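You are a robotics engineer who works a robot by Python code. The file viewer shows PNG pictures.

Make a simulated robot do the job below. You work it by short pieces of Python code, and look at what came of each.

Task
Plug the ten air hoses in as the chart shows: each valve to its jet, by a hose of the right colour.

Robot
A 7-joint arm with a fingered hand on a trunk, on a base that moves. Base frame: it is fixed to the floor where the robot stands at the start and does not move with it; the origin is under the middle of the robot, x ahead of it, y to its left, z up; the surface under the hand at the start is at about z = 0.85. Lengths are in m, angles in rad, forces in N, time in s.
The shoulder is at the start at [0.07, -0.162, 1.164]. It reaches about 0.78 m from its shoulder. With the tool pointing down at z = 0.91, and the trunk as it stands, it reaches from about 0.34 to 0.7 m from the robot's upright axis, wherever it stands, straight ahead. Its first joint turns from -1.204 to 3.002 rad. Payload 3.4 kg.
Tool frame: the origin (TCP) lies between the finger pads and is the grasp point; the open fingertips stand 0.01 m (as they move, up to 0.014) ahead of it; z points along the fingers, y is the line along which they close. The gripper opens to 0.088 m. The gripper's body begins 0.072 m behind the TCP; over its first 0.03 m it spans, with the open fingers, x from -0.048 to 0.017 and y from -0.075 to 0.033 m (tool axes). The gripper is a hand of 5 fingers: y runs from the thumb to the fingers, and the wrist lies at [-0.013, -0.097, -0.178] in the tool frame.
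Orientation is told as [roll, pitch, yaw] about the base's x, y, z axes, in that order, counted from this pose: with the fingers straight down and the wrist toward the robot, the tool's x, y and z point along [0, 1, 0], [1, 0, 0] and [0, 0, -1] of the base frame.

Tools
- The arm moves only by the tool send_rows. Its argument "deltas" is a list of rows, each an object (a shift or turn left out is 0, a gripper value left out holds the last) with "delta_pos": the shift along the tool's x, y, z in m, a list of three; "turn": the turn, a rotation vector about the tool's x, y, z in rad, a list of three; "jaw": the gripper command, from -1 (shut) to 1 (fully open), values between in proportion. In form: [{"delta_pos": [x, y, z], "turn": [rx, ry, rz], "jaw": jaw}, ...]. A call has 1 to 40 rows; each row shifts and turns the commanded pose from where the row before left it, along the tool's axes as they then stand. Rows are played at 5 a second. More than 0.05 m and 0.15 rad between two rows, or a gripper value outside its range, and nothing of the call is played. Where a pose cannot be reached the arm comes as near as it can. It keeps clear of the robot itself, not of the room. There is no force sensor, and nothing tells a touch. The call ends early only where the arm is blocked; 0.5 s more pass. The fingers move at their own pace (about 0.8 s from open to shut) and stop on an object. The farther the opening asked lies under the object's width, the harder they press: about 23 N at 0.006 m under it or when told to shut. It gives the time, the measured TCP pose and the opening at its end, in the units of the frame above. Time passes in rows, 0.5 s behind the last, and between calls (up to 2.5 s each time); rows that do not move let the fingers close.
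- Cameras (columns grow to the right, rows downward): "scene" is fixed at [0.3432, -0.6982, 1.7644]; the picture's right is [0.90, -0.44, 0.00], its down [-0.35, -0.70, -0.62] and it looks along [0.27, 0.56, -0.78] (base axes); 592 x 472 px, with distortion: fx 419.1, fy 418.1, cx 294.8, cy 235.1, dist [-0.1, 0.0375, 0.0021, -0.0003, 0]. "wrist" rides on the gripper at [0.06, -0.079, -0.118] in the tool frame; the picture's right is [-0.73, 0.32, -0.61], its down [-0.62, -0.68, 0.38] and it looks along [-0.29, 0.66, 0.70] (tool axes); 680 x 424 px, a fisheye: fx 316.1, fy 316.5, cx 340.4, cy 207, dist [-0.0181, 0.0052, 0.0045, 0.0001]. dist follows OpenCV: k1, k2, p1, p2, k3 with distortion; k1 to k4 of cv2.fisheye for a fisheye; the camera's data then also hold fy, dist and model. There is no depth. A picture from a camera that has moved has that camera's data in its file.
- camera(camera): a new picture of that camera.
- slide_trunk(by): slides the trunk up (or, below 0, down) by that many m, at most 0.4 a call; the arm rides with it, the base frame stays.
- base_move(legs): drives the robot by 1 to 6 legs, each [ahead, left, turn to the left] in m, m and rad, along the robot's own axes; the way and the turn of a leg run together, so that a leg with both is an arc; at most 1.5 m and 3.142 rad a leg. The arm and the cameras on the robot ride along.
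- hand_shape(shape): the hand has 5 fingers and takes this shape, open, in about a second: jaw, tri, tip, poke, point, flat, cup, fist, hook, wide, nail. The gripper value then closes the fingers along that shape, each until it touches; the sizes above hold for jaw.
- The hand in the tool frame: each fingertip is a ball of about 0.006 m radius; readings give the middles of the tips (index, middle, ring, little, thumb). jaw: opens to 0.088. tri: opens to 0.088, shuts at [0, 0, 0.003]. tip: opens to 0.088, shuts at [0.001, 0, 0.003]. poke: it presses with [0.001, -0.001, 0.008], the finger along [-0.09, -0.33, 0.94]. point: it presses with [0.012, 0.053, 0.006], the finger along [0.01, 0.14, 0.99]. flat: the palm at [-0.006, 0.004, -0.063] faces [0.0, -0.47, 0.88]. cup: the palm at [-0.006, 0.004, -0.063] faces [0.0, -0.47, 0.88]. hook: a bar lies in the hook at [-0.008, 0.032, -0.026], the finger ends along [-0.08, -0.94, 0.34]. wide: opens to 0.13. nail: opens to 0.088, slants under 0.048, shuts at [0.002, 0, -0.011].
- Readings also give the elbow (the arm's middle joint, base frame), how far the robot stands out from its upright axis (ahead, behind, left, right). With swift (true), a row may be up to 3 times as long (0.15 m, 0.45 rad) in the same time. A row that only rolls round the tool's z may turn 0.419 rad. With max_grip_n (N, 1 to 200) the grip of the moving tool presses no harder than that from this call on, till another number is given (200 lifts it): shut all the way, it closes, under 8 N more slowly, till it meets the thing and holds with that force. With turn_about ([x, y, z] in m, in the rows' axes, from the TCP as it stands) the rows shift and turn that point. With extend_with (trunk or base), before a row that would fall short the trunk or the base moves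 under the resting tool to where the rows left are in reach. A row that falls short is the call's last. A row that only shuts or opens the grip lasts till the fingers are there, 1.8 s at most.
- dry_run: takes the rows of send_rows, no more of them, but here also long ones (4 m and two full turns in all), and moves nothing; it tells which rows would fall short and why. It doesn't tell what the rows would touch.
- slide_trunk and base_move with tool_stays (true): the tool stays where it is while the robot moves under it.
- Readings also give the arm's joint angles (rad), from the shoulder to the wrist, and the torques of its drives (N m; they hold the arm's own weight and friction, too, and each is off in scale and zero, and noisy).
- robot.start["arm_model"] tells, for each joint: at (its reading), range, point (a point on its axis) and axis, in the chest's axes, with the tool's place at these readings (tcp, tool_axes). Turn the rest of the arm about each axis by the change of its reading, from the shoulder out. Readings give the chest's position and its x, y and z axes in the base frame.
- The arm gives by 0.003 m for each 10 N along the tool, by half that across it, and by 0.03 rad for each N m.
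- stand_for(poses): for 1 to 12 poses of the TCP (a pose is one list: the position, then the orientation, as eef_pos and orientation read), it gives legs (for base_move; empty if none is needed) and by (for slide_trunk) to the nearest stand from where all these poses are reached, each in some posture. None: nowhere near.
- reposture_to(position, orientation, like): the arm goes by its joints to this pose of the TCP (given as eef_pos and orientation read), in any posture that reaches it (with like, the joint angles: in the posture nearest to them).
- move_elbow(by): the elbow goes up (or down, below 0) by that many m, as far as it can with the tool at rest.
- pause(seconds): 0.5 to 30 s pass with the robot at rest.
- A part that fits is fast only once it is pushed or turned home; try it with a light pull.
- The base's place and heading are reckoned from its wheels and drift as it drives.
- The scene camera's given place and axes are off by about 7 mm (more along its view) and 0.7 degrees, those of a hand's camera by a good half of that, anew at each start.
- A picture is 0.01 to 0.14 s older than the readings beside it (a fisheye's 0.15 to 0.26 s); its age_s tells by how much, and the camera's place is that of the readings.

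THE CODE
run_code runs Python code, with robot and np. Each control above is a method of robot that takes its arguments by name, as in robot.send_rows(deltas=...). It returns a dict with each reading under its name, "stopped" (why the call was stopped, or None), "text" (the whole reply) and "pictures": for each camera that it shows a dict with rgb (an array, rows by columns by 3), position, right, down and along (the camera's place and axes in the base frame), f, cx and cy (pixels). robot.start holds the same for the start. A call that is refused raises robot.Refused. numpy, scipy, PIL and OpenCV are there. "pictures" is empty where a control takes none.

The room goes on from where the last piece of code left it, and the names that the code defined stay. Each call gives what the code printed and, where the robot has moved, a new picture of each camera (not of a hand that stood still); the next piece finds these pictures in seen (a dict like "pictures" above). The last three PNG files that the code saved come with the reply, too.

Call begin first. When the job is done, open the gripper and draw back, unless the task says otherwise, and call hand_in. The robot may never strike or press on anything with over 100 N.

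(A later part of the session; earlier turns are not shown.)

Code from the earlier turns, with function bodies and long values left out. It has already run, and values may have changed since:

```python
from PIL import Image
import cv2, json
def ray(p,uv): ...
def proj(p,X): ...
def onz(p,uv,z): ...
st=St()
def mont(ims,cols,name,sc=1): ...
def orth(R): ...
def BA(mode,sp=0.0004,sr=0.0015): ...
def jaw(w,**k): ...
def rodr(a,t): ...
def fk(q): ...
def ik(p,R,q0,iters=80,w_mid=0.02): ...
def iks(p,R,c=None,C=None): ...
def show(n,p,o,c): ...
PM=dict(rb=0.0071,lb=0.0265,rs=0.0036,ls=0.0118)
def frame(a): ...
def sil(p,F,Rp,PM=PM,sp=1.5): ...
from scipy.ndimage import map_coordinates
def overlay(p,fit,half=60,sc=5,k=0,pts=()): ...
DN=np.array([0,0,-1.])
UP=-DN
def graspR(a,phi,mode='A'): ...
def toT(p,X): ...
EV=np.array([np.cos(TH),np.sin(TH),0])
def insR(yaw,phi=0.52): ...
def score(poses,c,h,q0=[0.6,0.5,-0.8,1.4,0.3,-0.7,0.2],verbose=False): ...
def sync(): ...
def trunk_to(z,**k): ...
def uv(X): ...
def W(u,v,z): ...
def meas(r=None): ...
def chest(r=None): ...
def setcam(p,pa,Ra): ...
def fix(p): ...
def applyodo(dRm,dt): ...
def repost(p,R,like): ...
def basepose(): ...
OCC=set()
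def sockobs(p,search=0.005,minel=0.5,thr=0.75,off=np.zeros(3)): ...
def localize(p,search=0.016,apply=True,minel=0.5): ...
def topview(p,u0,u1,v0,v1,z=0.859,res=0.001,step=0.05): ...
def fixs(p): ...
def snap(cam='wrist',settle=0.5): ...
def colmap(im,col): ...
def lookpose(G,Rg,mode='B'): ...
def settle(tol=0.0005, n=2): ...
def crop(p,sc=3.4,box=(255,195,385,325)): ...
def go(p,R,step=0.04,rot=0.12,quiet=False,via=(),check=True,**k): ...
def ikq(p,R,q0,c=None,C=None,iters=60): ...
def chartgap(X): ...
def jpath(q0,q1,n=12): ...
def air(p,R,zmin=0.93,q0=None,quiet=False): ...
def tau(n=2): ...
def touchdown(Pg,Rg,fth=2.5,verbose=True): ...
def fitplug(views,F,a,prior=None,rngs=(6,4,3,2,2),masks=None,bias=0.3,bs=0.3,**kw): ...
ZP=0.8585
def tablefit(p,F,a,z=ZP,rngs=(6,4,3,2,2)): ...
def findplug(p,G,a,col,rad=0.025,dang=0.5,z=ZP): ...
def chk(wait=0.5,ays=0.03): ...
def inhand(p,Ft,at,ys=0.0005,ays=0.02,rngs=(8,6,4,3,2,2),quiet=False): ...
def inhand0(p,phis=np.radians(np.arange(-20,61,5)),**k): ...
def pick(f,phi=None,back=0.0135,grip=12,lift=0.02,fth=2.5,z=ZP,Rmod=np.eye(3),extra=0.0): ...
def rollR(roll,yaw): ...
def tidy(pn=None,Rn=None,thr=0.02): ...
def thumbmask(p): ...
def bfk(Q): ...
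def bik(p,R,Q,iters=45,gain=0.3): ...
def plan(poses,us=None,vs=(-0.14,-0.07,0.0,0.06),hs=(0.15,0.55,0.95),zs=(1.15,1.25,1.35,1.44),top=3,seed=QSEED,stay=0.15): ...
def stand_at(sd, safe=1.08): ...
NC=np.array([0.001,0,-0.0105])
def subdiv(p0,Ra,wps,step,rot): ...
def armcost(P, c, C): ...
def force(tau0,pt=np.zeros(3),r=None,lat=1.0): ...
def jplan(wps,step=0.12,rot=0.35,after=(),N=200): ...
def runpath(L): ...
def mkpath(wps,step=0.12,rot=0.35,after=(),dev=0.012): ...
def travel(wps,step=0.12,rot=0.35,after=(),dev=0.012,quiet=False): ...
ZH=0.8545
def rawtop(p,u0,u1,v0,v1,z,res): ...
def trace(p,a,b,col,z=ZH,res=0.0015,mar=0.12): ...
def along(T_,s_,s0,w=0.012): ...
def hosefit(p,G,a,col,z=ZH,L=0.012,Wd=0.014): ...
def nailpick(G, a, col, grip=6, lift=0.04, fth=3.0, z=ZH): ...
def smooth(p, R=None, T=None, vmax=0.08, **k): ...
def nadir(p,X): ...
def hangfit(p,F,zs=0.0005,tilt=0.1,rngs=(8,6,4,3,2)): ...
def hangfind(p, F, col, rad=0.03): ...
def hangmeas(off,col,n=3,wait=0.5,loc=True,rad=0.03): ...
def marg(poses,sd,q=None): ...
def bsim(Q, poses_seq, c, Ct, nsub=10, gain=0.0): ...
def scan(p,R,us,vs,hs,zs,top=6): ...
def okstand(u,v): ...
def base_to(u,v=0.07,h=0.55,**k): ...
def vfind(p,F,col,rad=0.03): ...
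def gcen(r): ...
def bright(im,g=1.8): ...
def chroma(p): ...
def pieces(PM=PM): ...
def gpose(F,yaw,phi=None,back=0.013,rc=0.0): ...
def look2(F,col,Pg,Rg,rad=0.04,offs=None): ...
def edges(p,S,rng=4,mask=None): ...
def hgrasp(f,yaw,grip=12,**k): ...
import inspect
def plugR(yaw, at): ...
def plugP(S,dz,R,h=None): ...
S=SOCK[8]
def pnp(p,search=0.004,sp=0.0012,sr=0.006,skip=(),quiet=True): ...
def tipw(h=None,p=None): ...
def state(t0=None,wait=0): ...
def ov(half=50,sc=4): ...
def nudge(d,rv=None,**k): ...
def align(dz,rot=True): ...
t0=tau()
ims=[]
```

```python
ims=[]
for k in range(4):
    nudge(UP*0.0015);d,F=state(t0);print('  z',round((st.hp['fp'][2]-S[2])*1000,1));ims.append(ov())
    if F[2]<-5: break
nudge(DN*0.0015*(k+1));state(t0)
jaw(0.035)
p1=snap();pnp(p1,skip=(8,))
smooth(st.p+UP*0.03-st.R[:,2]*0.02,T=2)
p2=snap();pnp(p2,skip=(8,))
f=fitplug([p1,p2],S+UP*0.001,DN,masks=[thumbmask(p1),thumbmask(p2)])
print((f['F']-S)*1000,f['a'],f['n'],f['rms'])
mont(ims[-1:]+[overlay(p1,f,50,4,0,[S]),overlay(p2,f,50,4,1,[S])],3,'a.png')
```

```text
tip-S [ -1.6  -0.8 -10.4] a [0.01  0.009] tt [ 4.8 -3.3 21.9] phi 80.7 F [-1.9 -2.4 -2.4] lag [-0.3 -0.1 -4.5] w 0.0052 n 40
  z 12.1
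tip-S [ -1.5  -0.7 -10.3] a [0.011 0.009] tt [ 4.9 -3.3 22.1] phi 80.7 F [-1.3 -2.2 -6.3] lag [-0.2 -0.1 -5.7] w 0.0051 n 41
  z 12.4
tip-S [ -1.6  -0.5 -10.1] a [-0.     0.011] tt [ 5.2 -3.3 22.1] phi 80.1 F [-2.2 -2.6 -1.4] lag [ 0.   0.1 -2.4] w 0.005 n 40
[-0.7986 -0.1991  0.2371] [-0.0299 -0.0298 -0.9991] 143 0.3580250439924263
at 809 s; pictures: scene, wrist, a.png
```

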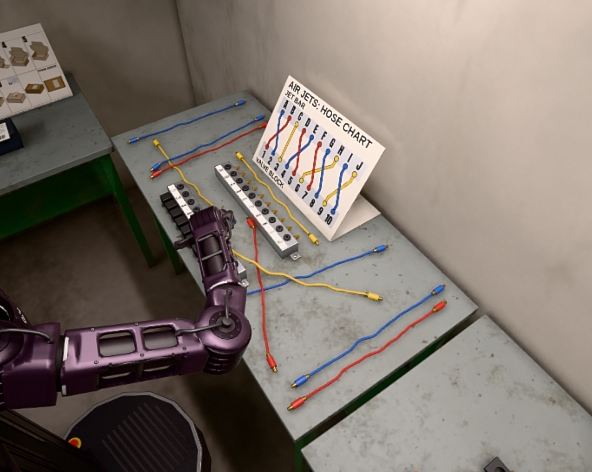

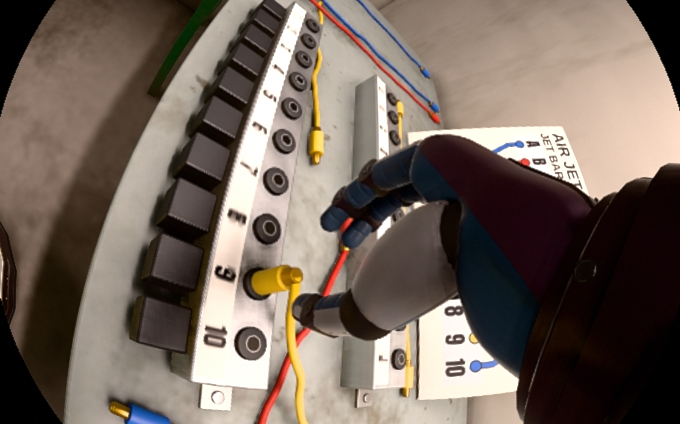

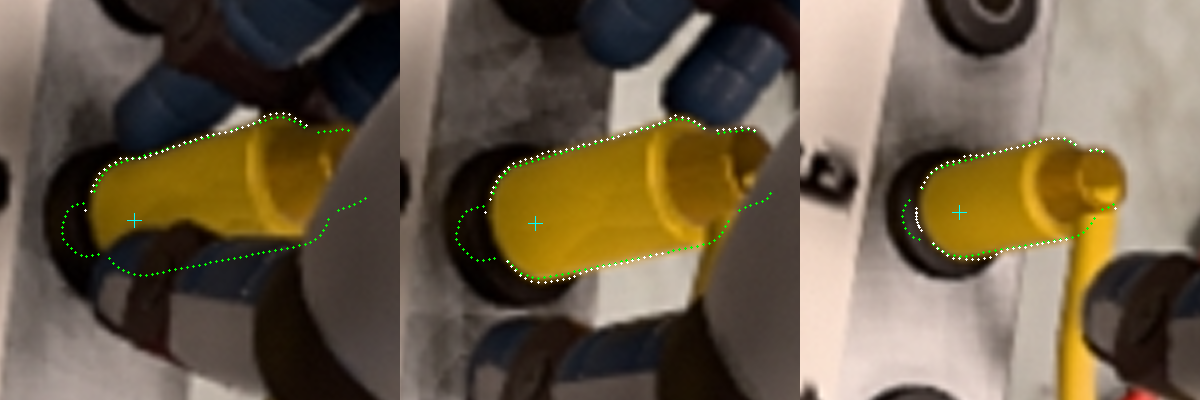

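```python
OCC.add(8)
smooth(st.p+UP*0.08,T=2)
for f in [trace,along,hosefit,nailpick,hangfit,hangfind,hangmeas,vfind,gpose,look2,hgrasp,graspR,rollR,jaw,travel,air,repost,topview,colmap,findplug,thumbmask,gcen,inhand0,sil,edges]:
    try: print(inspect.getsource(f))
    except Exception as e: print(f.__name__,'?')
print(ZP,ZH,NC,PM)
```

```text
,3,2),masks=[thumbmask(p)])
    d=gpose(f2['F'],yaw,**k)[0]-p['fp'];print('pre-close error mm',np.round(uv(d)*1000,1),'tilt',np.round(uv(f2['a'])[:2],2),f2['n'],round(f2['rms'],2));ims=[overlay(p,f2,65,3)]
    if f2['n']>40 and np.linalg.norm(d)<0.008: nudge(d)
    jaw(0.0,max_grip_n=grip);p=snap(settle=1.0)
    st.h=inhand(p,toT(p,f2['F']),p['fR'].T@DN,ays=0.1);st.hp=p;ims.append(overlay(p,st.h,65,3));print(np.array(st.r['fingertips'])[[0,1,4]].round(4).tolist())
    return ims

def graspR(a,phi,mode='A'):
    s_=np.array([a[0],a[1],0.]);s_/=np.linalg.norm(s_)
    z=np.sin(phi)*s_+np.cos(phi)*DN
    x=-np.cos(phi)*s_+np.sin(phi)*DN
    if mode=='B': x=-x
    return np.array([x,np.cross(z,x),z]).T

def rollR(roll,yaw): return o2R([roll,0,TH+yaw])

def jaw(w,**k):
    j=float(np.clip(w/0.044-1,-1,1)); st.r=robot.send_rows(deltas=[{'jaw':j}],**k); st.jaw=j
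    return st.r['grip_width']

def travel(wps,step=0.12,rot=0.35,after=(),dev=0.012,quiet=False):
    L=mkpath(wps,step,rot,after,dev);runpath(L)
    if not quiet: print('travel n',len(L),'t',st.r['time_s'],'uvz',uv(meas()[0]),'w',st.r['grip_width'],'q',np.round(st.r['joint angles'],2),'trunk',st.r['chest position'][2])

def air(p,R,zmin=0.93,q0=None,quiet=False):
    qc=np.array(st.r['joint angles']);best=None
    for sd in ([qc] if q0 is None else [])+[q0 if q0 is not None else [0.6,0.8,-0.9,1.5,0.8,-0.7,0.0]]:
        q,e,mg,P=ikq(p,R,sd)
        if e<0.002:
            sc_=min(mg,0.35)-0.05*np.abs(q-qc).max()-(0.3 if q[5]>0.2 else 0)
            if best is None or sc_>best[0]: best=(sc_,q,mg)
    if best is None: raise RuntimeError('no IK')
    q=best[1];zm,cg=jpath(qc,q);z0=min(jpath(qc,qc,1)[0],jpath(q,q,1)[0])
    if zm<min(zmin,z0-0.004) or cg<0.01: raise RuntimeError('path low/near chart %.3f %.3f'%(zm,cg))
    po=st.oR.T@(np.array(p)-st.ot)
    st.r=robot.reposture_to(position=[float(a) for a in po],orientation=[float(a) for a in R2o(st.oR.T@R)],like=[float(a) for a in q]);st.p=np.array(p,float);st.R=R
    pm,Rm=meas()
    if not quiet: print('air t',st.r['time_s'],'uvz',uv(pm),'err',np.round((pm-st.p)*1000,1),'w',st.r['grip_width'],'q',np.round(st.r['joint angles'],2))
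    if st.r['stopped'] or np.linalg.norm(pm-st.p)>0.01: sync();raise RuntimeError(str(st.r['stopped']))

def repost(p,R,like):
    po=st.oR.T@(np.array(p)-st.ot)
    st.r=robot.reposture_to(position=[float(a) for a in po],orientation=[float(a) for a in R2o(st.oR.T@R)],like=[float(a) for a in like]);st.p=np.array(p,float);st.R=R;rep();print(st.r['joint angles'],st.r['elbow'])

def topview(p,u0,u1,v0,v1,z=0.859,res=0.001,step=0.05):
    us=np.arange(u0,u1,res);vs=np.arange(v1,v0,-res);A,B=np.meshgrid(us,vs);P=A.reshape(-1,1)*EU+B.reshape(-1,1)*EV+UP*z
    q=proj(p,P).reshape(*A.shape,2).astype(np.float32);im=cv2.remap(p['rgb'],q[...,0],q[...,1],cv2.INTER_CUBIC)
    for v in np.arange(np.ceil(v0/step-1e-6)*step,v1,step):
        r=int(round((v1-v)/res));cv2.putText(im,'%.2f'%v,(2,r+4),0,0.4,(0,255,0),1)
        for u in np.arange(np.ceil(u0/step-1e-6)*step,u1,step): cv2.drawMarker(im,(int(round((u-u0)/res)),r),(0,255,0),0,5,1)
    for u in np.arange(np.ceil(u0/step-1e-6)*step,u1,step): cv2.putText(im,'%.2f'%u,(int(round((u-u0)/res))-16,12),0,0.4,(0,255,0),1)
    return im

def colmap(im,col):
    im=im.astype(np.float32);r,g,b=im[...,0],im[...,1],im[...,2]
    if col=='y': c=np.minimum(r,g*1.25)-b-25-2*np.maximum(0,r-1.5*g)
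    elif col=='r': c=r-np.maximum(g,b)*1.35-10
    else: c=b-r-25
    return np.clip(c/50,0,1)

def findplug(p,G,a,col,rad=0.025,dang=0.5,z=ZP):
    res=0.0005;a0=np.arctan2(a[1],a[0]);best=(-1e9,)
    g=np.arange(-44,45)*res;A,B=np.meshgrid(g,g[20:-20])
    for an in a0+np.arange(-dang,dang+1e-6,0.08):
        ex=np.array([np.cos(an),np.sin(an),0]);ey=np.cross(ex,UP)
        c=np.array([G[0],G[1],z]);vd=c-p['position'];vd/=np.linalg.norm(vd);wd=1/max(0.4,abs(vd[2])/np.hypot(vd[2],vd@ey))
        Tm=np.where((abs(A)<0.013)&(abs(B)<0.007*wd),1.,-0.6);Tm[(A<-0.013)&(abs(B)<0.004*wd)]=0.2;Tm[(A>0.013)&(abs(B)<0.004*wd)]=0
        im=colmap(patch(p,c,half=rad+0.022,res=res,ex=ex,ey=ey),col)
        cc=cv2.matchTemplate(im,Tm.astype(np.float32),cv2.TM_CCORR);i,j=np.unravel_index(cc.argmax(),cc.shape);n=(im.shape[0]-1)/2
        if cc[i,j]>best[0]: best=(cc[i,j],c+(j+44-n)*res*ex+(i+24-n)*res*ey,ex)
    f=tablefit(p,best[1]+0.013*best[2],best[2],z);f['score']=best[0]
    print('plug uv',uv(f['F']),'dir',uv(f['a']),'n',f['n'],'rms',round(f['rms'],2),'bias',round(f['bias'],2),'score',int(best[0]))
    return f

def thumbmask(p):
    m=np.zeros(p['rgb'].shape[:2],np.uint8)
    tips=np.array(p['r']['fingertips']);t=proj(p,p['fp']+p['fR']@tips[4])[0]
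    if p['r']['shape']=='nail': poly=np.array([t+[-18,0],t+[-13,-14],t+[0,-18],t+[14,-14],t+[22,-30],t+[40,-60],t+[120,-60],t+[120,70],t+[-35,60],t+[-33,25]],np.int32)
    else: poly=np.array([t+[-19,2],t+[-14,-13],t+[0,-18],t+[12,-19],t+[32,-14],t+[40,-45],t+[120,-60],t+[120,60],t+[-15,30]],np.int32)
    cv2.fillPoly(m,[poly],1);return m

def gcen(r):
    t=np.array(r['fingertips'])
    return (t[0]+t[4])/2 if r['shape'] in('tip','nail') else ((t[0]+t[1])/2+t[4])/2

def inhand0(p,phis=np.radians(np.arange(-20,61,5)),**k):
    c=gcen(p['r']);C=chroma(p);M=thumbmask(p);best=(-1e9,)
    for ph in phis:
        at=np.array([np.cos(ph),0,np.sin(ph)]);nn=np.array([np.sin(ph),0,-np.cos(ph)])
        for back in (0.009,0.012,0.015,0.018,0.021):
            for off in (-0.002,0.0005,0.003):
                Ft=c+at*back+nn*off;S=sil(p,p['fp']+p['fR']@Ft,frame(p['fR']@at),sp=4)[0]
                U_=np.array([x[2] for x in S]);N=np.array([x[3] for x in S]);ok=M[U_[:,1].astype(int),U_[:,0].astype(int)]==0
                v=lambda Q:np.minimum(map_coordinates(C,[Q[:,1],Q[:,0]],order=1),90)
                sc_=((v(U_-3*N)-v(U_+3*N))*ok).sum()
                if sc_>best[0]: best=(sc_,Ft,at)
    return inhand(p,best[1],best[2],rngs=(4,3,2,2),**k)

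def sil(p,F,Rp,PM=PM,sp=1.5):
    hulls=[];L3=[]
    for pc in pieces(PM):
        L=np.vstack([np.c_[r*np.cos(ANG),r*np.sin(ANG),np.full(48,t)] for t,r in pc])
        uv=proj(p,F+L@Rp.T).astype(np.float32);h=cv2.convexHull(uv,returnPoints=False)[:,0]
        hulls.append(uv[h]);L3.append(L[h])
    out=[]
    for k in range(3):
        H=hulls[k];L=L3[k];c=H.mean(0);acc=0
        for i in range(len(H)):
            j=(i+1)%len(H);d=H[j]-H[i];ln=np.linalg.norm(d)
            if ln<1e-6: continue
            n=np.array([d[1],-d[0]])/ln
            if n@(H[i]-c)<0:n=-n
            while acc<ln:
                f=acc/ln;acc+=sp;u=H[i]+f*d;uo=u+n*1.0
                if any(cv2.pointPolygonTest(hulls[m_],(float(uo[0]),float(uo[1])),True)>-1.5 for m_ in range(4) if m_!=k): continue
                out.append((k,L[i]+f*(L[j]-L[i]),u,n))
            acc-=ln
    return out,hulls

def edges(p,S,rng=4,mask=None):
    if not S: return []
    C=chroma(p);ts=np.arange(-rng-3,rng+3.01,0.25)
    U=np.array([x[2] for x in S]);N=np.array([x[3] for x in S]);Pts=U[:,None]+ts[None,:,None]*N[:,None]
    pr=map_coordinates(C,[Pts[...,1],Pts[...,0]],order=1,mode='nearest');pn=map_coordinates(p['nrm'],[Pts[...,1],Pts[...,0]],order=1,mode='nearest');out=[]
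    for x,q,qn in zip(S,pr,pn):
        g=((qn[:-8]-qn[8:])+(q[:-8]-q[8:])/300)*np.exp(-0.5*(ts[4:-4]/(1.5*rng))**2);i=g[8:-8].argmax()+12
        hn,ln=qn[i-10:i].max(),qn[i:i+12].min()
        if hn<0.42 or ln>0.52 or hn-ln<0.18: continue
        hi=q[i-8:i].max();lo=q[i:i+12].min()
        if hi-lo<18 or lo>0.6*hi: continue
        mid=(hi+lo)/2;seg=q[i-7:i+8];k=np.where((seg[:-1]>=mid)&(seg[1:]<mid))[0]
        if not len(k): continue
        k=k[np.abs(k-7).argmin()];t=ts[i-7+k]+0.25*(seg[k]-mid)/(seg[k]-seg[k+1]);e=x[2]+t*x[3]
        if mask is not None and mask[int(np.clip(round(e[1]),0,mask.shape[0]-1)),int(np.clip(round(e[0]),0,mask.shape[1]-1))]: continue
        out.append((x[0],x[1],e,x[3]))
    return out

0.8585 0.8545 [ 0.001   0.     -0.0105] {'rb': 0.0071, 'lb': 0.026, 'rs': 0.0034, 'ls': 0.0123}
at 811 s; pictures: scene, wrist
```

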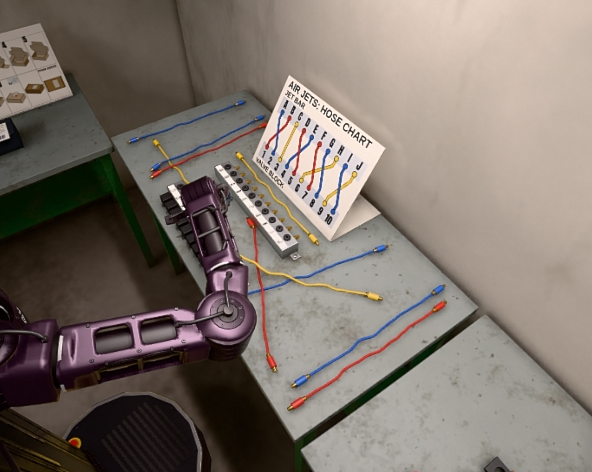

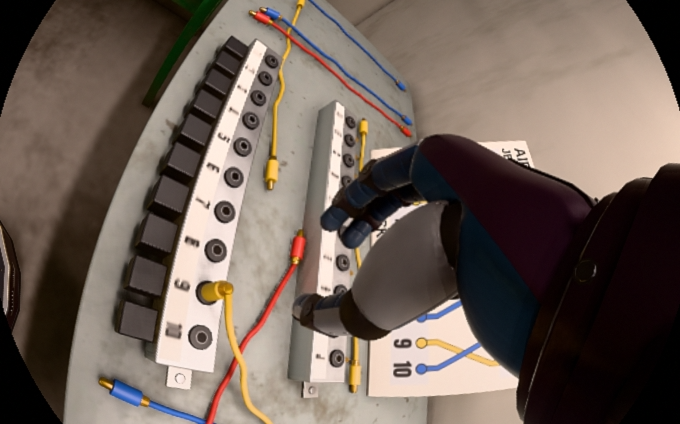

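```python
ps=snap('scene',0)
Image.fromarray(topview(ps,-0.05,0.6,0.33,0.9,res=0.001)).save('a.png')
```

```text
at 811 s; pictures: a.png
```

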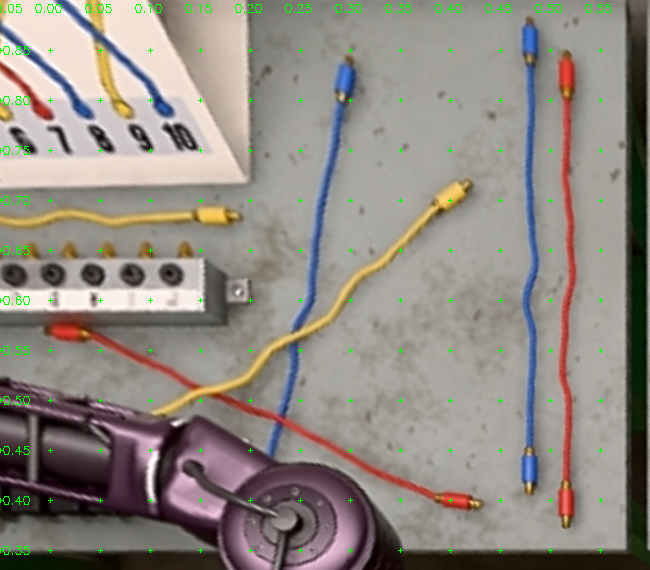

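```python
st.r=robot.hand_shape(shape='nail');jaw(0.018)
T_,s_=trace(ps,(0.479,0.453),(0.48,0.83),'b');G,d=along(T_,s_,0.075);print(uv(G),uv(d),s_[-1])
a=-d;Rg=graspR(a,0,'B')
Fh=W(0.479,0.315,0.80)
sd,qs=plan([(G+UP*0.1,Rg),(G,Rg),(G-EV*0.14,Rg),gpose(Fh,1.57)],vs=(-0.2,-0.14,-0.07,0),hs=(0.15,0.4,0.65,0.95))
```

```text
[0.4802 0.5297 0.8545] [0.0618 0.9981 0.    ] 0.3762228204291395
stand [0.4799 0.     0.4    1.35  ] m 0.51 [[0.9, 0.7, -1.2, 1.3, 1.6, -0.9, -0.9], [-0.1, 0.7, -1.0, 1.8, 0.1, -0.5, -0.3]]
stand [0.4799 0.     0.65   1.35  ] m 0.56 [[0.6, 1.1, -1.0, 1.5, 1.6, -0.8, -0.9], [-0.4, 0.7, -0.7, 1.9, -0.1, -0.4, -0.1]]
stand [0.5799 0.     0.65   1.35  ] m 0.57 [[0.8, 0.8, -1.1, 1.4, 1.5, -0.8, -0.6], [-0.1, 0.6, -0.9, 1.8, -0.2, -0.6, 0.0]]
at 814 s; pictures: scene, wrist
```

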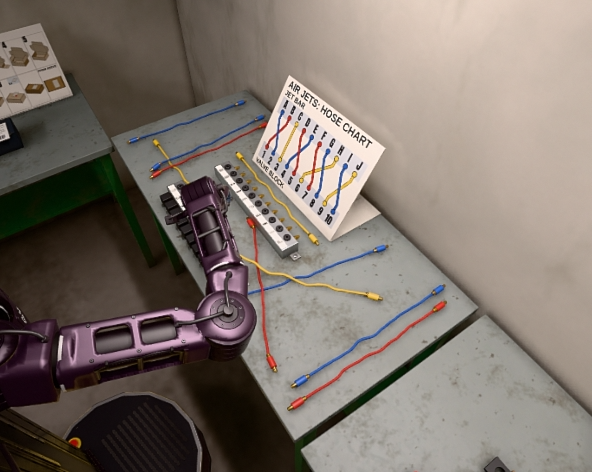

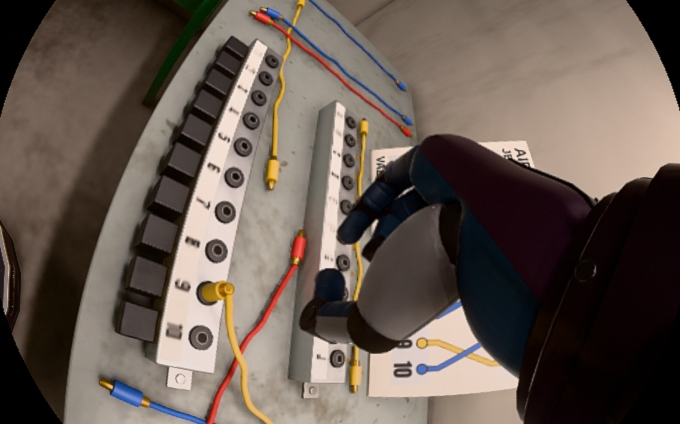

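```python
stand_at([0.46,-0.02,0.4,1.35])
go(G+UP*0.06,Rg)
nailpick(G,a,'b',lift=0.05)
```

```text
base u,v,h [ 0.455 -0.018  0.392] stop None
t 822.5 uvz [0.4823 0.532  0.9134] err [ 2.6 -1.7 -1.1] w 0.018 q [ 0.89  0.67 -1.26  1.09  1.8  -0.86 -1.18]
hose [0.4761 0.53   0.8545] [-0.0697 -0.9976  0.    ] 0.0062 48
dy -0.7 32
touch [(-2.6, 1.0), (-3.4, 2.3), (-4.2, 2.9), (-5.0, 4.5)] z 0.8462
w 0.0 0.0 [ 0.0051  0.0011 -0.01    0.0021 -0.012  -0.0111]
at 840 s; pictures: scene, wrist, a.png
```

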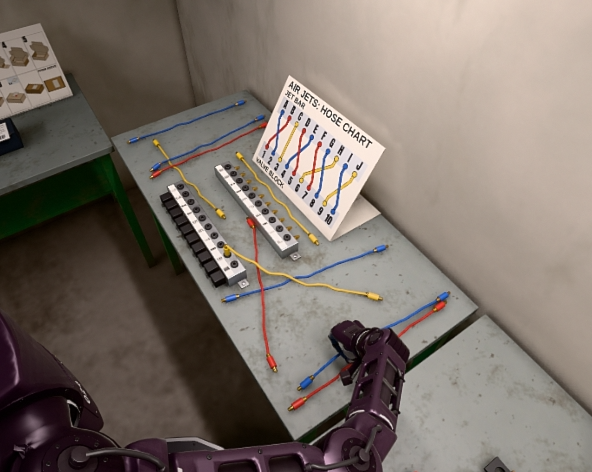

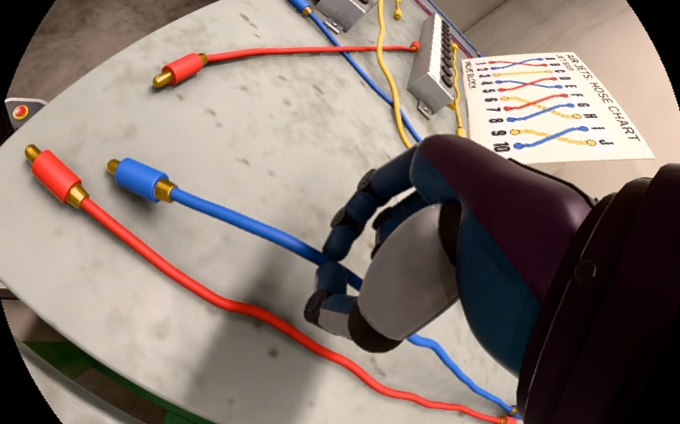

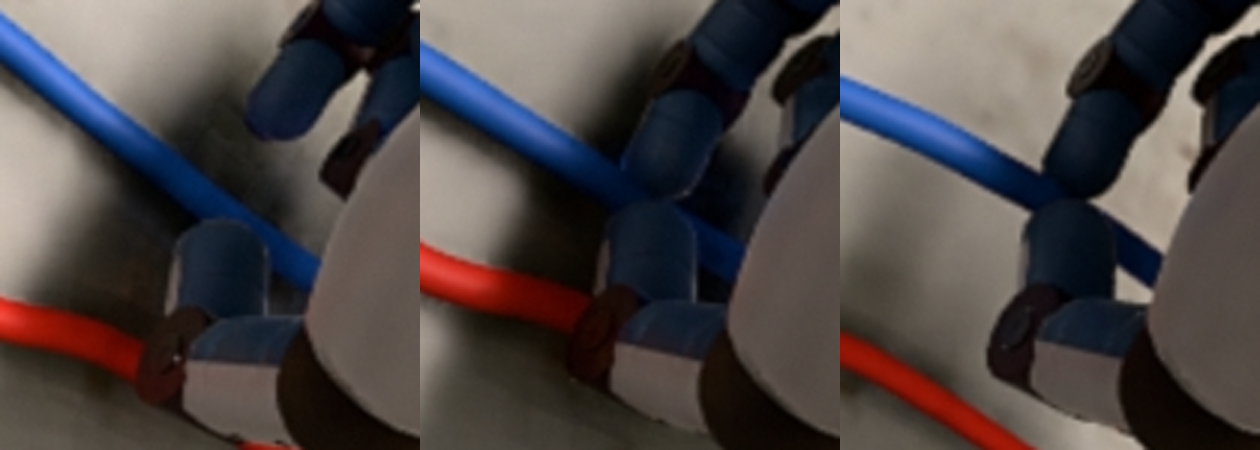

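```python
def laydown(u,v,R=None,z=0.8505):
    R=st.R if R is None else R
    P=W(u,v,0)-R@NC*[1,1,0]
    smooth(np.r_[P[:2],st.p[2]],R,T=max(2.4,np.linalg.norm(P[:2]-st.p[:2])*20))
    smooth(np.r_[P[:2],z],R,T=1.8)
    jaw(0.022);smooth(st.p+UP*0.05,T=1.6)
laydown(0.455,0.39)
p=snap()
```

```text
at 852 s; pictures: scene, wrist
```

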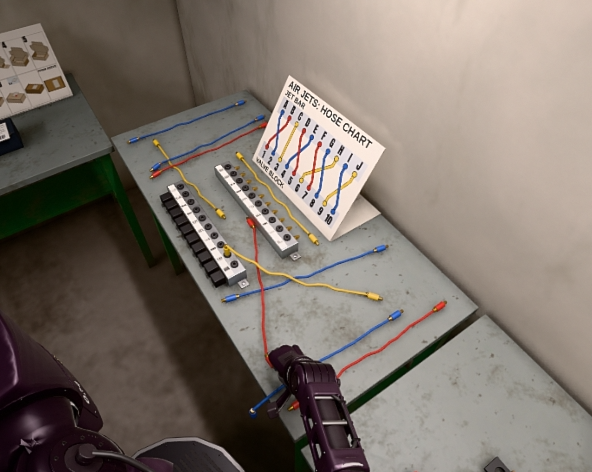

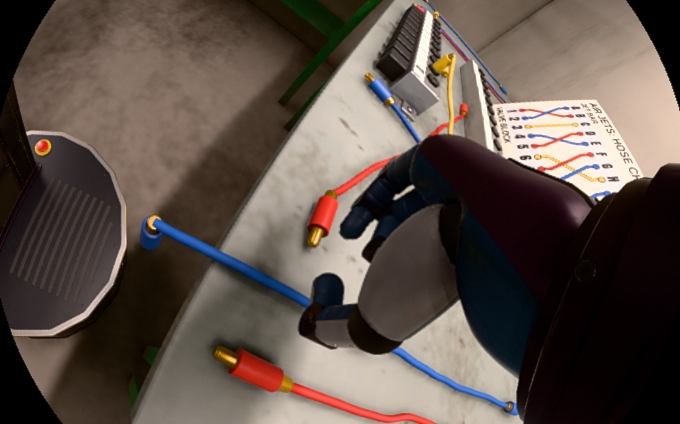

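```python
Fh=onz(p,[(149,240)],0.805)[0];print(uv(Fh))
st.r=robot.hand_shape(shape='tri');jaw(0.04)
Pg,Rg=gpose(Fh,1.57)
go(Pg+UP*0.11-EV*0.03,Rg,step=0.03,rot=0.1)
OFFS=lambda Rg:(-EV*0.04+UP*0.03+Rg[:,1]*0.03,-EV*0.03+UP*0.04-Rg[:,1]*0.05)
go(Pg+UP*0.08-EV*0.05+Rg[:,1]*0.03,Rg,quiet=True)
f=look2(Fh,'b',Pg,Rg,offs=OFFS(Rg))
```

```text
[0.4651 0.3102 0.805 ]
t 856.2 uvz [0.4654 0.2812 0.9318] err [ 2.  -0.1  1. ] w 0.0401 q [ 0.22  0.99 -1.26  2.32 -0.02 -0.78  0.08]
hanging plug [0.4652 0.3087 0.8067] tilt [-0.0024 -0.0014] tri err [1.2 1. ] n 122 rms 0.37
at 861 s; pictures: scene, wrist, a.png
```

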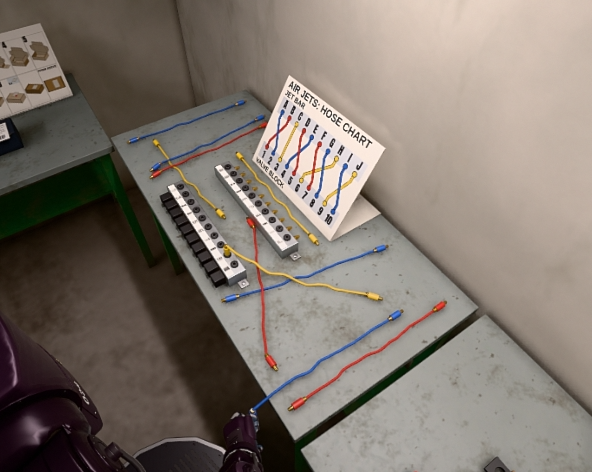

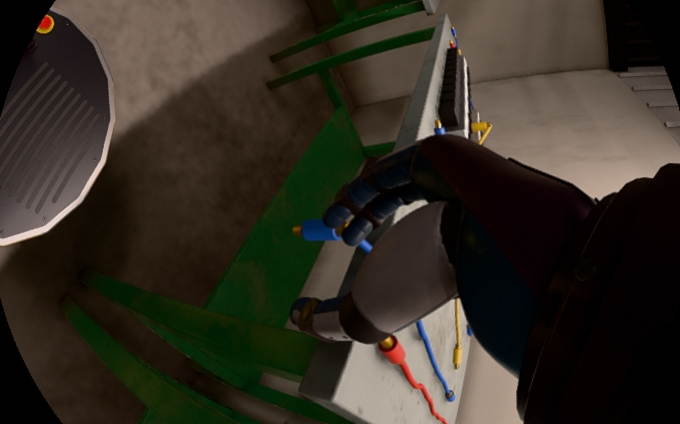

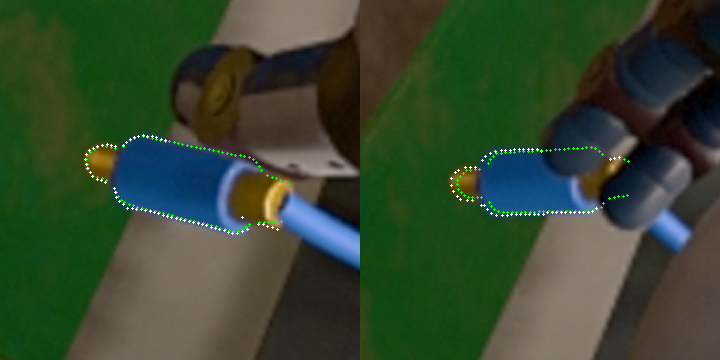

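```python
ims=hgrasp(f,1.57,12,back=0.016)
mont(ims+[bright(crop(st.hp,3),1.6)],3,'a.png')
im=st.hp['rgb']
for nm,(x,y) in dict(plug=(315,262),plug2=(330,257),index=(322,238),stem=(290,270)).items(): print(nm,im[y-1:y+2,x-1:x+2].mean((0,1)))
```

```text
pre-close error mm [ 0.4  0.8 -0.3] tilt [ 0.   -0.02] 101 0.41
inhand tip [12.1 -4.1 25.1] ay -0.123 phi 72.7 back 12.8 off [ 4.6  0.  -1.4] n 71 rms 0.24 w 0.0067
[[0.0087, 0.0121, 0.0034], [-0.0083, 0.0027, 0.0032], [-0.0001, -0.0094, 0.0023]]
plug [ 1.8889 25.     59.5556]
plug2 [ 0.5556 28.7778 67.5556]
index [ 1.1111  9.4444 19.4444]
stem [46.7778 36.1111  6.    ]
at 868 s; pictures: scene, wrist, a.png
```

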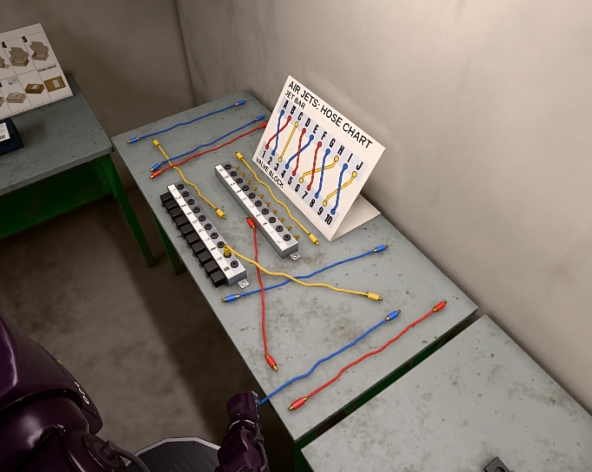

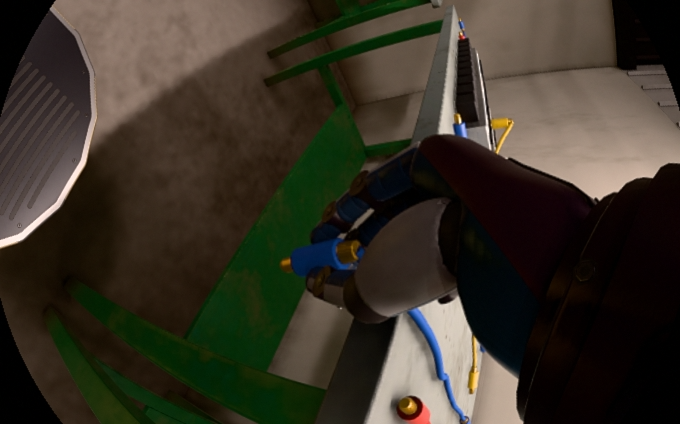

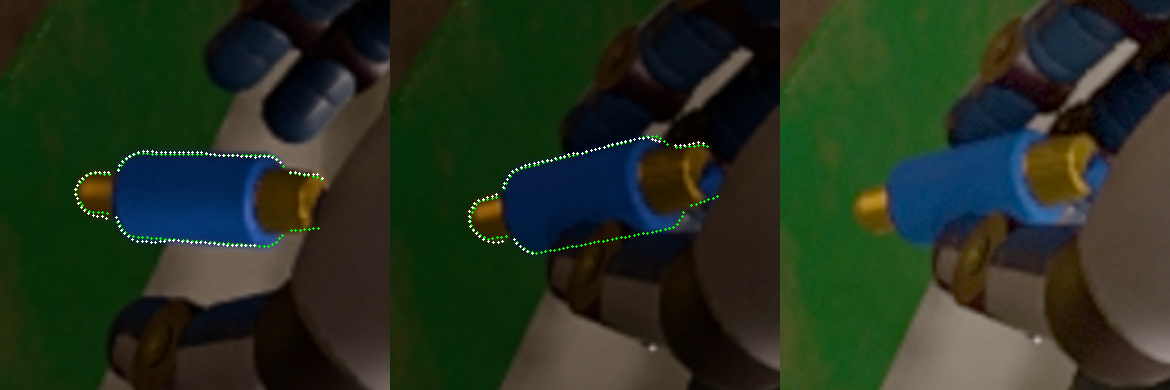

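```python
def closefit(F,ys,rngs=(6,4,3,2),wait=0.5):
    p=snap(settle=wait);c=gcen(p['r'])
    def pr(F_,a): return np.array([(toT(p,F_+UP*0.015)[1]-c[1])/ys,a[0]/0.02,a[1]/0.02])*2
    f=fitplug([p],F,DN,prior=pr,rngs=rngs,masks=[thumbmask(p)]);f['p']=p;return f
def regrasp(F,yaw,grip=12,back=0.016,phi=None,w=0.018,tries=3):
    ims=[]
    for k in range(tries):
        jaw(w);f2=closefit(F,0.002,wait=1.0);p=f2['p'];F=f2['F']
        d=gpose(F,yaw,phi,back)[0]-p['fp'];print('pre-close err',np.round(uv(d)*1000,1),'tilt',np.round(uv(f2['a'])[:2],2),f2['n'],round(f2['rms'],2),round(f2['bias'],2));ims.append(bright(overlay(p,f2,65,3),1.4))
        if np.linalg.norm(d)>0.012: raise RuntimeError('far off')
        nudge(d)
        if np.linalg.norm(d)>0.003:
            f2=closefit(F,0.002,wait=0.5);p=f2['p'];F=f2['F'];d=gpose(F,yaw,phi,back)[0]-p['fp'];print('pre-close err',np.round(uv(d)*1000,1),f2['n']);nudge(d*0.7)
        jaw(0.0,max_grip_n=grip);p=snap(settle=0.8)
        st.h=h=inhand(p,toT(p,F),p['fR'].T@DN,ays=0.1);st.hp=p;ims.append(bright(overlay(p,st.h,65,3),1.4));ft=np.array(st.r['fingertips'])[[0,1,4]];print(ft.round(4).tolist())
        if abs(ft[0,1]-ft[1,1])<0.005 and st.r['grip_width']>0.004: break
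        F=h['F']
    return ims
ims=regrasp(st.h['F'],1.57)
mont(ims,4,'a.png')
```

```text
pre-close err [ 0.5 -6.7  1.2] tilt [0.01 0.01] 61 0.57 0.34
pre-close err [ 0.6 -0.9 -3.9] 72
inhand tip [ 8.4 -2.7 31.9] ay -0.059 phi 69.1 back 17.7 off [-2.2 -0.1  0.8] n 56 rms 0.26 w 0.0063
[[0.0062, 0.0065, 0.0026], [-0.0083, 0.0112, 0.0044], [0.0009, -0.0107, 0.0027]]
at 875 s; pictures: scene, wrist, a.png
```

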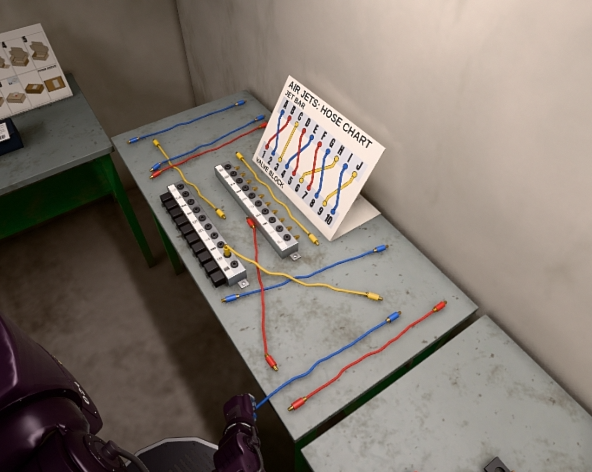

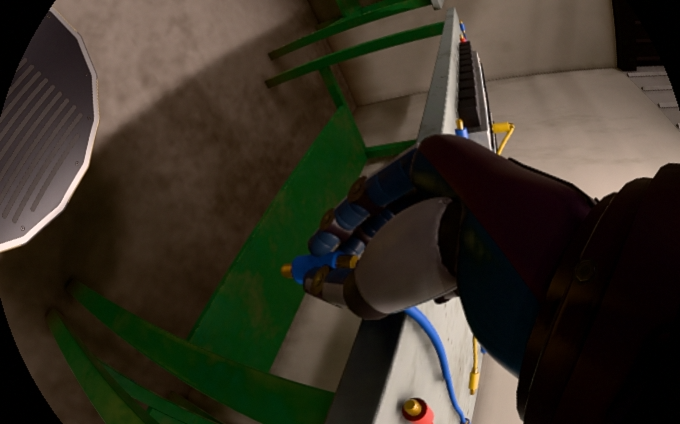

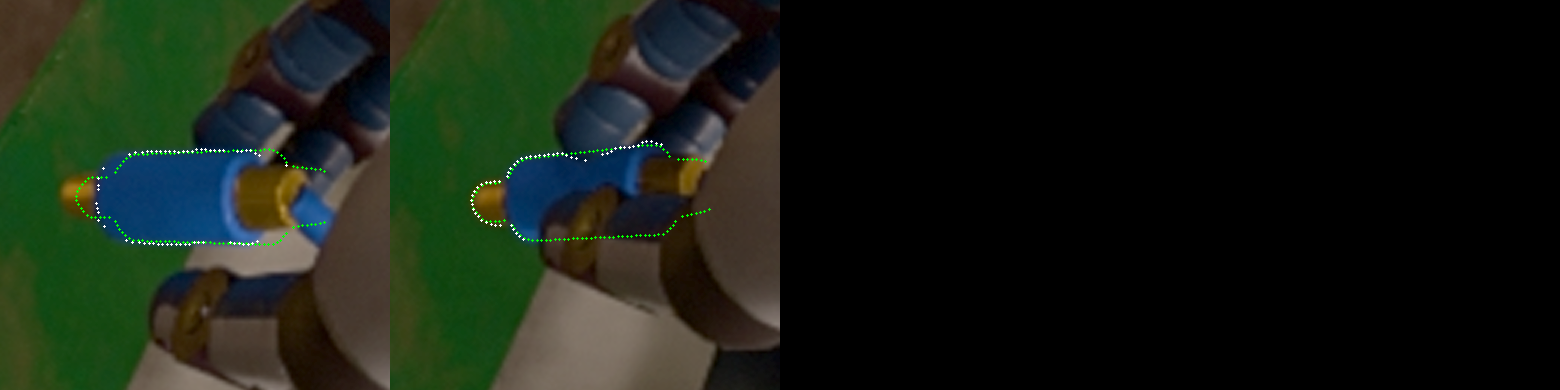

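```python
st.col='b'
def cmaps(p):
    k='cm'+st.col
    if k not in p:
        im=p['rgb'].astype(np.float32);r,g,b=im[...,0]/(1.09 if p['model']=='fisheye' else 1.0),im[...,1],im[...,2]
        br=np.maximum(0,np.minimum(r,g*1.35)-b-1.5*np.maximum(0,r-1.7*g));brn=br/(np.maximum(r,b)+20)
        if st.col=='b': bo=np.maximum(0,b-r-np.maximum(0,g-b));bn=bo/(np.maximum(r,b)+20)
        elif st.col=='r': bo=np.maximum(0,r-np.maximum(g,b)-np.maximum(0,g-b));bn=bo/(r+20)
        else: bo,bn=br,brn
        p[k]=((bo,bn),(br,brn))
    return p[k]
def edges(p,S,rng=4,mask=None):
    if not S: return []
    CM=cmaps(p);ts=np.arange(-rng-3,rng+3.01,0.25)
    U=np.array([x[2] for x in S]);N=np.array([x[3] for x in S]);Pts=U[:,None]+ts[None,:,None]*N[:,None];out=[]
    PR=[[map_coordinates(m,[Pts[...,1],Pts[...,0]],order=1,mode='nearest') for m in c] for c in CM]
    for j,x in enumerate(S):
        q,qn=(z[j] for z in PR[0 if x[0]==0 else 1])
        g=((qn[:-8]-qn[8:])+(q[:-8]-q[8:])/120)*np.exp(-0.5*(ts[4:-4]/(1.5*rng))**2);i=g[8:-8].argmax()+12
        hn,ln=qn[i-10:i].max(),qn[i:i+12].min()
        if hn<0.36 or ln>0.52 or hn-ln<0.15: continue
        hi=q[i-8:i].max();lo=q[i:i+12].min()
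        if hi-lo<18 or lo>0.6*hi: continue
        mid=(hi+lo)/2;seg=q[i-7:i+8];k=np.where((seg[:-1]>=mid)&(seg[1:]<mid))[0]
        if not len(k): continue
        k=k[np.abs(k-7).argmin()];t=ts[i-7+k]+0.25*(seg[k]-mid)/(seg[k]-seg[k+1]);e=x[2]+t*x[3]
        if mask is not None and mask[int(np.clip(round(e[1]),0,mask.shape[0]-1)),int(np.clip(round(e[0]),0,mask.shape[1]-1))]: continue
        out.append((x[0],x[1],e,x[3]))
    return out
def coarse(p,F,a,rad=14,mask=None,scs=(1.0,)):
    # slide the plug's outline over the picture; returns the F with the best colour match
    (bo,bn),(br,brn)=cmaps(p);ok=1.0 if mask is None else 1.0-mask
    Mb=(np.clip(bn/0.5,0,1)*np.clip(bo/45,0,1)-0.5)*ok;Mr=(np.clip(brn/0.45,0,1)*np.clip(br/30,0,1)-0.5)*ok
    d0=np.linalg.norm(F-p['position']);best=(-1e9,)
    for s in scs:
        F1=p['position']+(F-p['position'])*s;c=proj(p,F1)[0];S,H=sil(p,F1,frame(a),sp=50);n=90;T=[]
        for k in range(3):
            m=np.zeros((2*n+1,2*n+1),np.uint8);cv2.fillConvexPoly(m,np.round((H[k]-c+n)*16).astype(np.int32),1,shift=4);T.append(m)
        body=T[0]&(1-T[2]);brass=(T[1]&(1-T[0]))|T[2];al=body|brass;ring=cv2.dilate(al,np.ones((9,9),np.uint8))-cv2.dilate(al,np.ones((3,3),np.uint8))
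        Tb=body.astype(np.float32)-ring*0.7;Tr=brass*1.5-ring*0.3
        if st.col!='y': Tb=Tb-brass;Tr=Tr-body*0.3
        x0,y0=int(round(c[0])),int(round(c[1]));R_=int(rad)
        def win(M): return cv2.warpAffine(M.astype(np.float32),np.float32([[1,0,n+R_-x0],[0,1,n+R_-y0]]),(2*(n+R_)+1,)*2)
        cc=(cv2.matchTemplate(win(Mb),Tb.astype(np.float32),cv2.TM_CCORR)+cv2.matchTemplate(win(Mr),Tr.astype(np.float32),cv2.TM_CCORR))/np.sqrt(al.sum()*1000)
        i,j=np.unravel_index(cc.argmax(),cc.shape)
        if cc[i,j]>best[0]: best=(cc[i,j],p['position']+ray(p,(x0+j-R_,y0+i-R_))[0]*d0*s)
    return best[1],best[0]
print(pieces(PM))
h=inhand(st.hp,st.h['Ft'],st.h['at'],ays=0.1)
F1,sc_=coarse(st.hp,h['F']+UP*0.004,h['a'],14,thumbmask(st.hp));print((F1-h['F'])*1000,sc_)
(bo,bn),(br,brn)=cmaps(st.hp)
g=lambda M,s:cv2.resize(np.repeat(np.clip(M[195:325,255:385]*s,0,255).astype(np.uint8)[...,None],3,2),None,fx=3,fy=3)
mont([bright(overlay(st.hp,h,65,3),1.4),g(bo,3),g(bn,300),g(br,3)],4,'a.png')
```

```text
[[(0, 0.0067), (-0.0004, 0.0071), (-0.025599999999999998, 0.0071), (-0.026, 0.0067)], [(0, 0.0034), (0.0098, 0.0034), (0.0121, 0.0018)], [(-0.026, 0.0049), (-0.034, 0.0039)], [(-0.034, 0.003), (-0.038, 0.003)]]
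inhand tip [ 8.3 -2.6 31.9] ay -0.056 phi 69.2 back 17.7 off [-2.3 -0.   0.9] n 57 rms 0.27 w 0.0063
[-1.7205 -1.3566  1.1651] 0.47605421925354985
at 875 s; pictures: a.png
```

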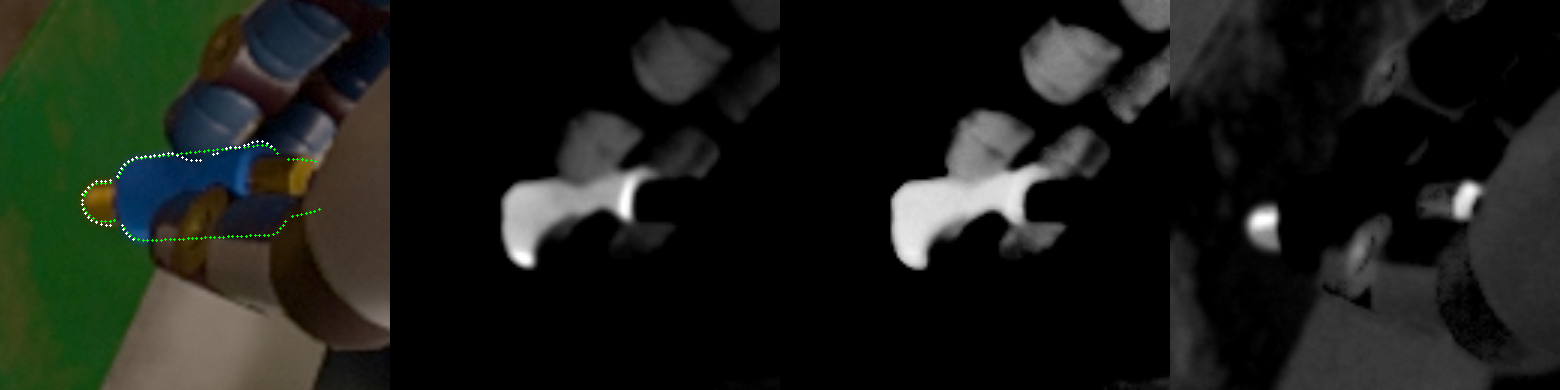

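```python
smooth(st.p+UP*0.12+EV*0.03,T=3)
h=chk()
for yaw in (1.57,1.1):
    R=insR(yaw,1.2)
    plan([(W(0.45,0.36,1.0),R),(W(0.45,0.36,1.3),R)],vs=(-0.3,-0.22,-0.14,-0.05),hs=(0.15,0.4,0.65,0.95),zs=(1.44,),top=3)
print(st.r['joint angles'])
```

```text
inhand tip [ 5.8 -1.9 33.6] ay -0.041 phi 71.9 back 18.2 off [-3.6 -0.   1.2] n 58 rms 0.8 w 0.0051
stand [ 0.55 -0.14  0.15  1.44] m 0.48 [[0.8, 0.2, -1.3, 1.3, 0.9, -0.7, -0.7], [1.6, 0.4, -1.5, 1.7, 1.4, -0.9, -0.3]]
stand [ 0.6  -0.14  0.15  1.44] m 0.49 [[0.8, 0.1, -1.3, 1.2, 0.9, -0.7, -0.7], [1.6, 0.2, -1.5, 1.6, 1.4, -0.9, -0.2]]
stand [ 0.6  -0.05  0.15  1.44] m 0.48 [[0.7, 0.2, -1.4, 1.6, 0.5, -0.8, -0.3], [1.7, 0.3, -1.6, 2.0, 1.2, -0.9, 0.2]]
stand [ 0.15 -0.14  0.4   1.44] m 0.54 [[-0.1, 1.2, -0.4, 1.5, 1.8, -0.4, -1.4], [0.8, 1.8, -0.9, 1.9, 2.0, -0.8, -0.9]]
stand [ 0.45 -0.3   0.95  1.44] m 0.47 [[0.3, 1.2, -0.9, 1.3, 0.8, -0.3, 0.0], [0.3, 1.7, -0.4, 1.8, 1.4, -0.8, -0.1]]
stand [ 0.45 -0.22  0.15  1.44] m 0.43 [[0.8, 0.3, -1.2, 1.2, 0.7, -0.7, -0.4], [1.6, 0.5, -1.6, 1.6, 1.2, -1.0, 0.0]]
[0.424, 1.016, -1.302, 2.25, 0.187, -0.724, 0.033]
at 879 s; pictures: scene, wrist
```

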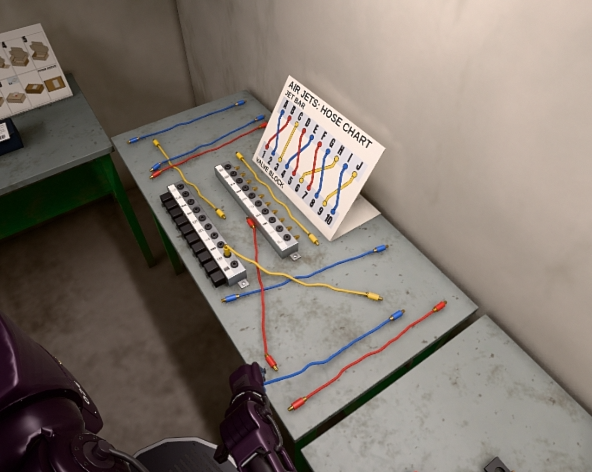

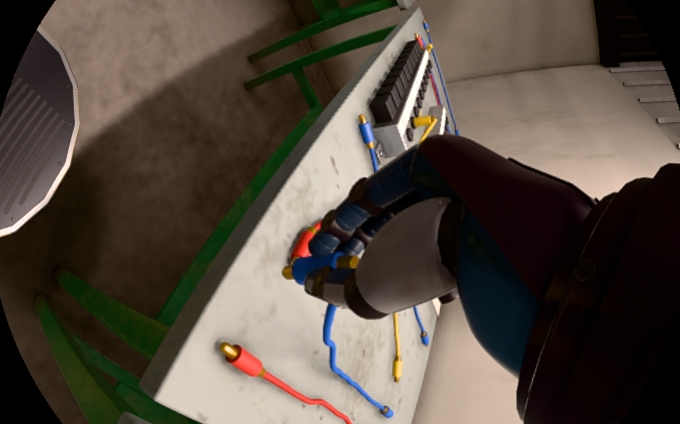

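```python
smooth(st.p-UP*0.12-EV*0.03,T=2.4)
h=chk(0);print(np.array(st.r['fingertips'])[[0,1,4]])
def closefit(F,ys,rngs=(4,3,2),wait=0.5,rad=14):
    p=snap(settle=wait);c=gcen(p['r']);M=thumbmask(p)
    F,sc_=coarse(p,F,DN,rad,M)
    def pr(F_,a): return np.array([(toT(p,F_+UP*0.015)[1]-c[1])/ys,a[0]/0.02,a[1]/0.02])*2
    f=fitplug([p],F,DN,prior=pr,rngs=(5,)+rngs,masks=[M]);f['p']=p;f['sc']=sc_;return f
jaw(0.018);f2=closefit(h['F'],0.002,wait=1.0);p=f2['p']
print(np.round(toT(p,f2['F']+UP*0.016)*1000,1),f2['n'],f2['rms'],f2['bias'],f2['sc'],np.array(st.r['fingertips'])[[0,1,4]])
mont([bright(overlay(p,f2,65,5),1.4)],1,'a.png')
```

```text
inhand tip [ 7.  -2.4 33.1] ay -0.048 phi 71.4 back 18.1 off [-3.1 -0.1  1. ] n 56 rms 0.3 w 0.0047
[[ 0.0082  0.0056  0.0025]
 [-0.0061  0.0112  0.0039]
 [-0.0002 -0.0101  0.0034]]
[ 0.7 -0.1  5.1] 70 0.337926461419291 0.3655451776722179 0.9730381368940766 [[ 0.0077  0.0152  0.0027]
 [-0.0081  0.0148  0.0027]
 [-0.0002 -0.0159  0.0021]]
at 885 s; pictures: scene, wrist, a.png
```

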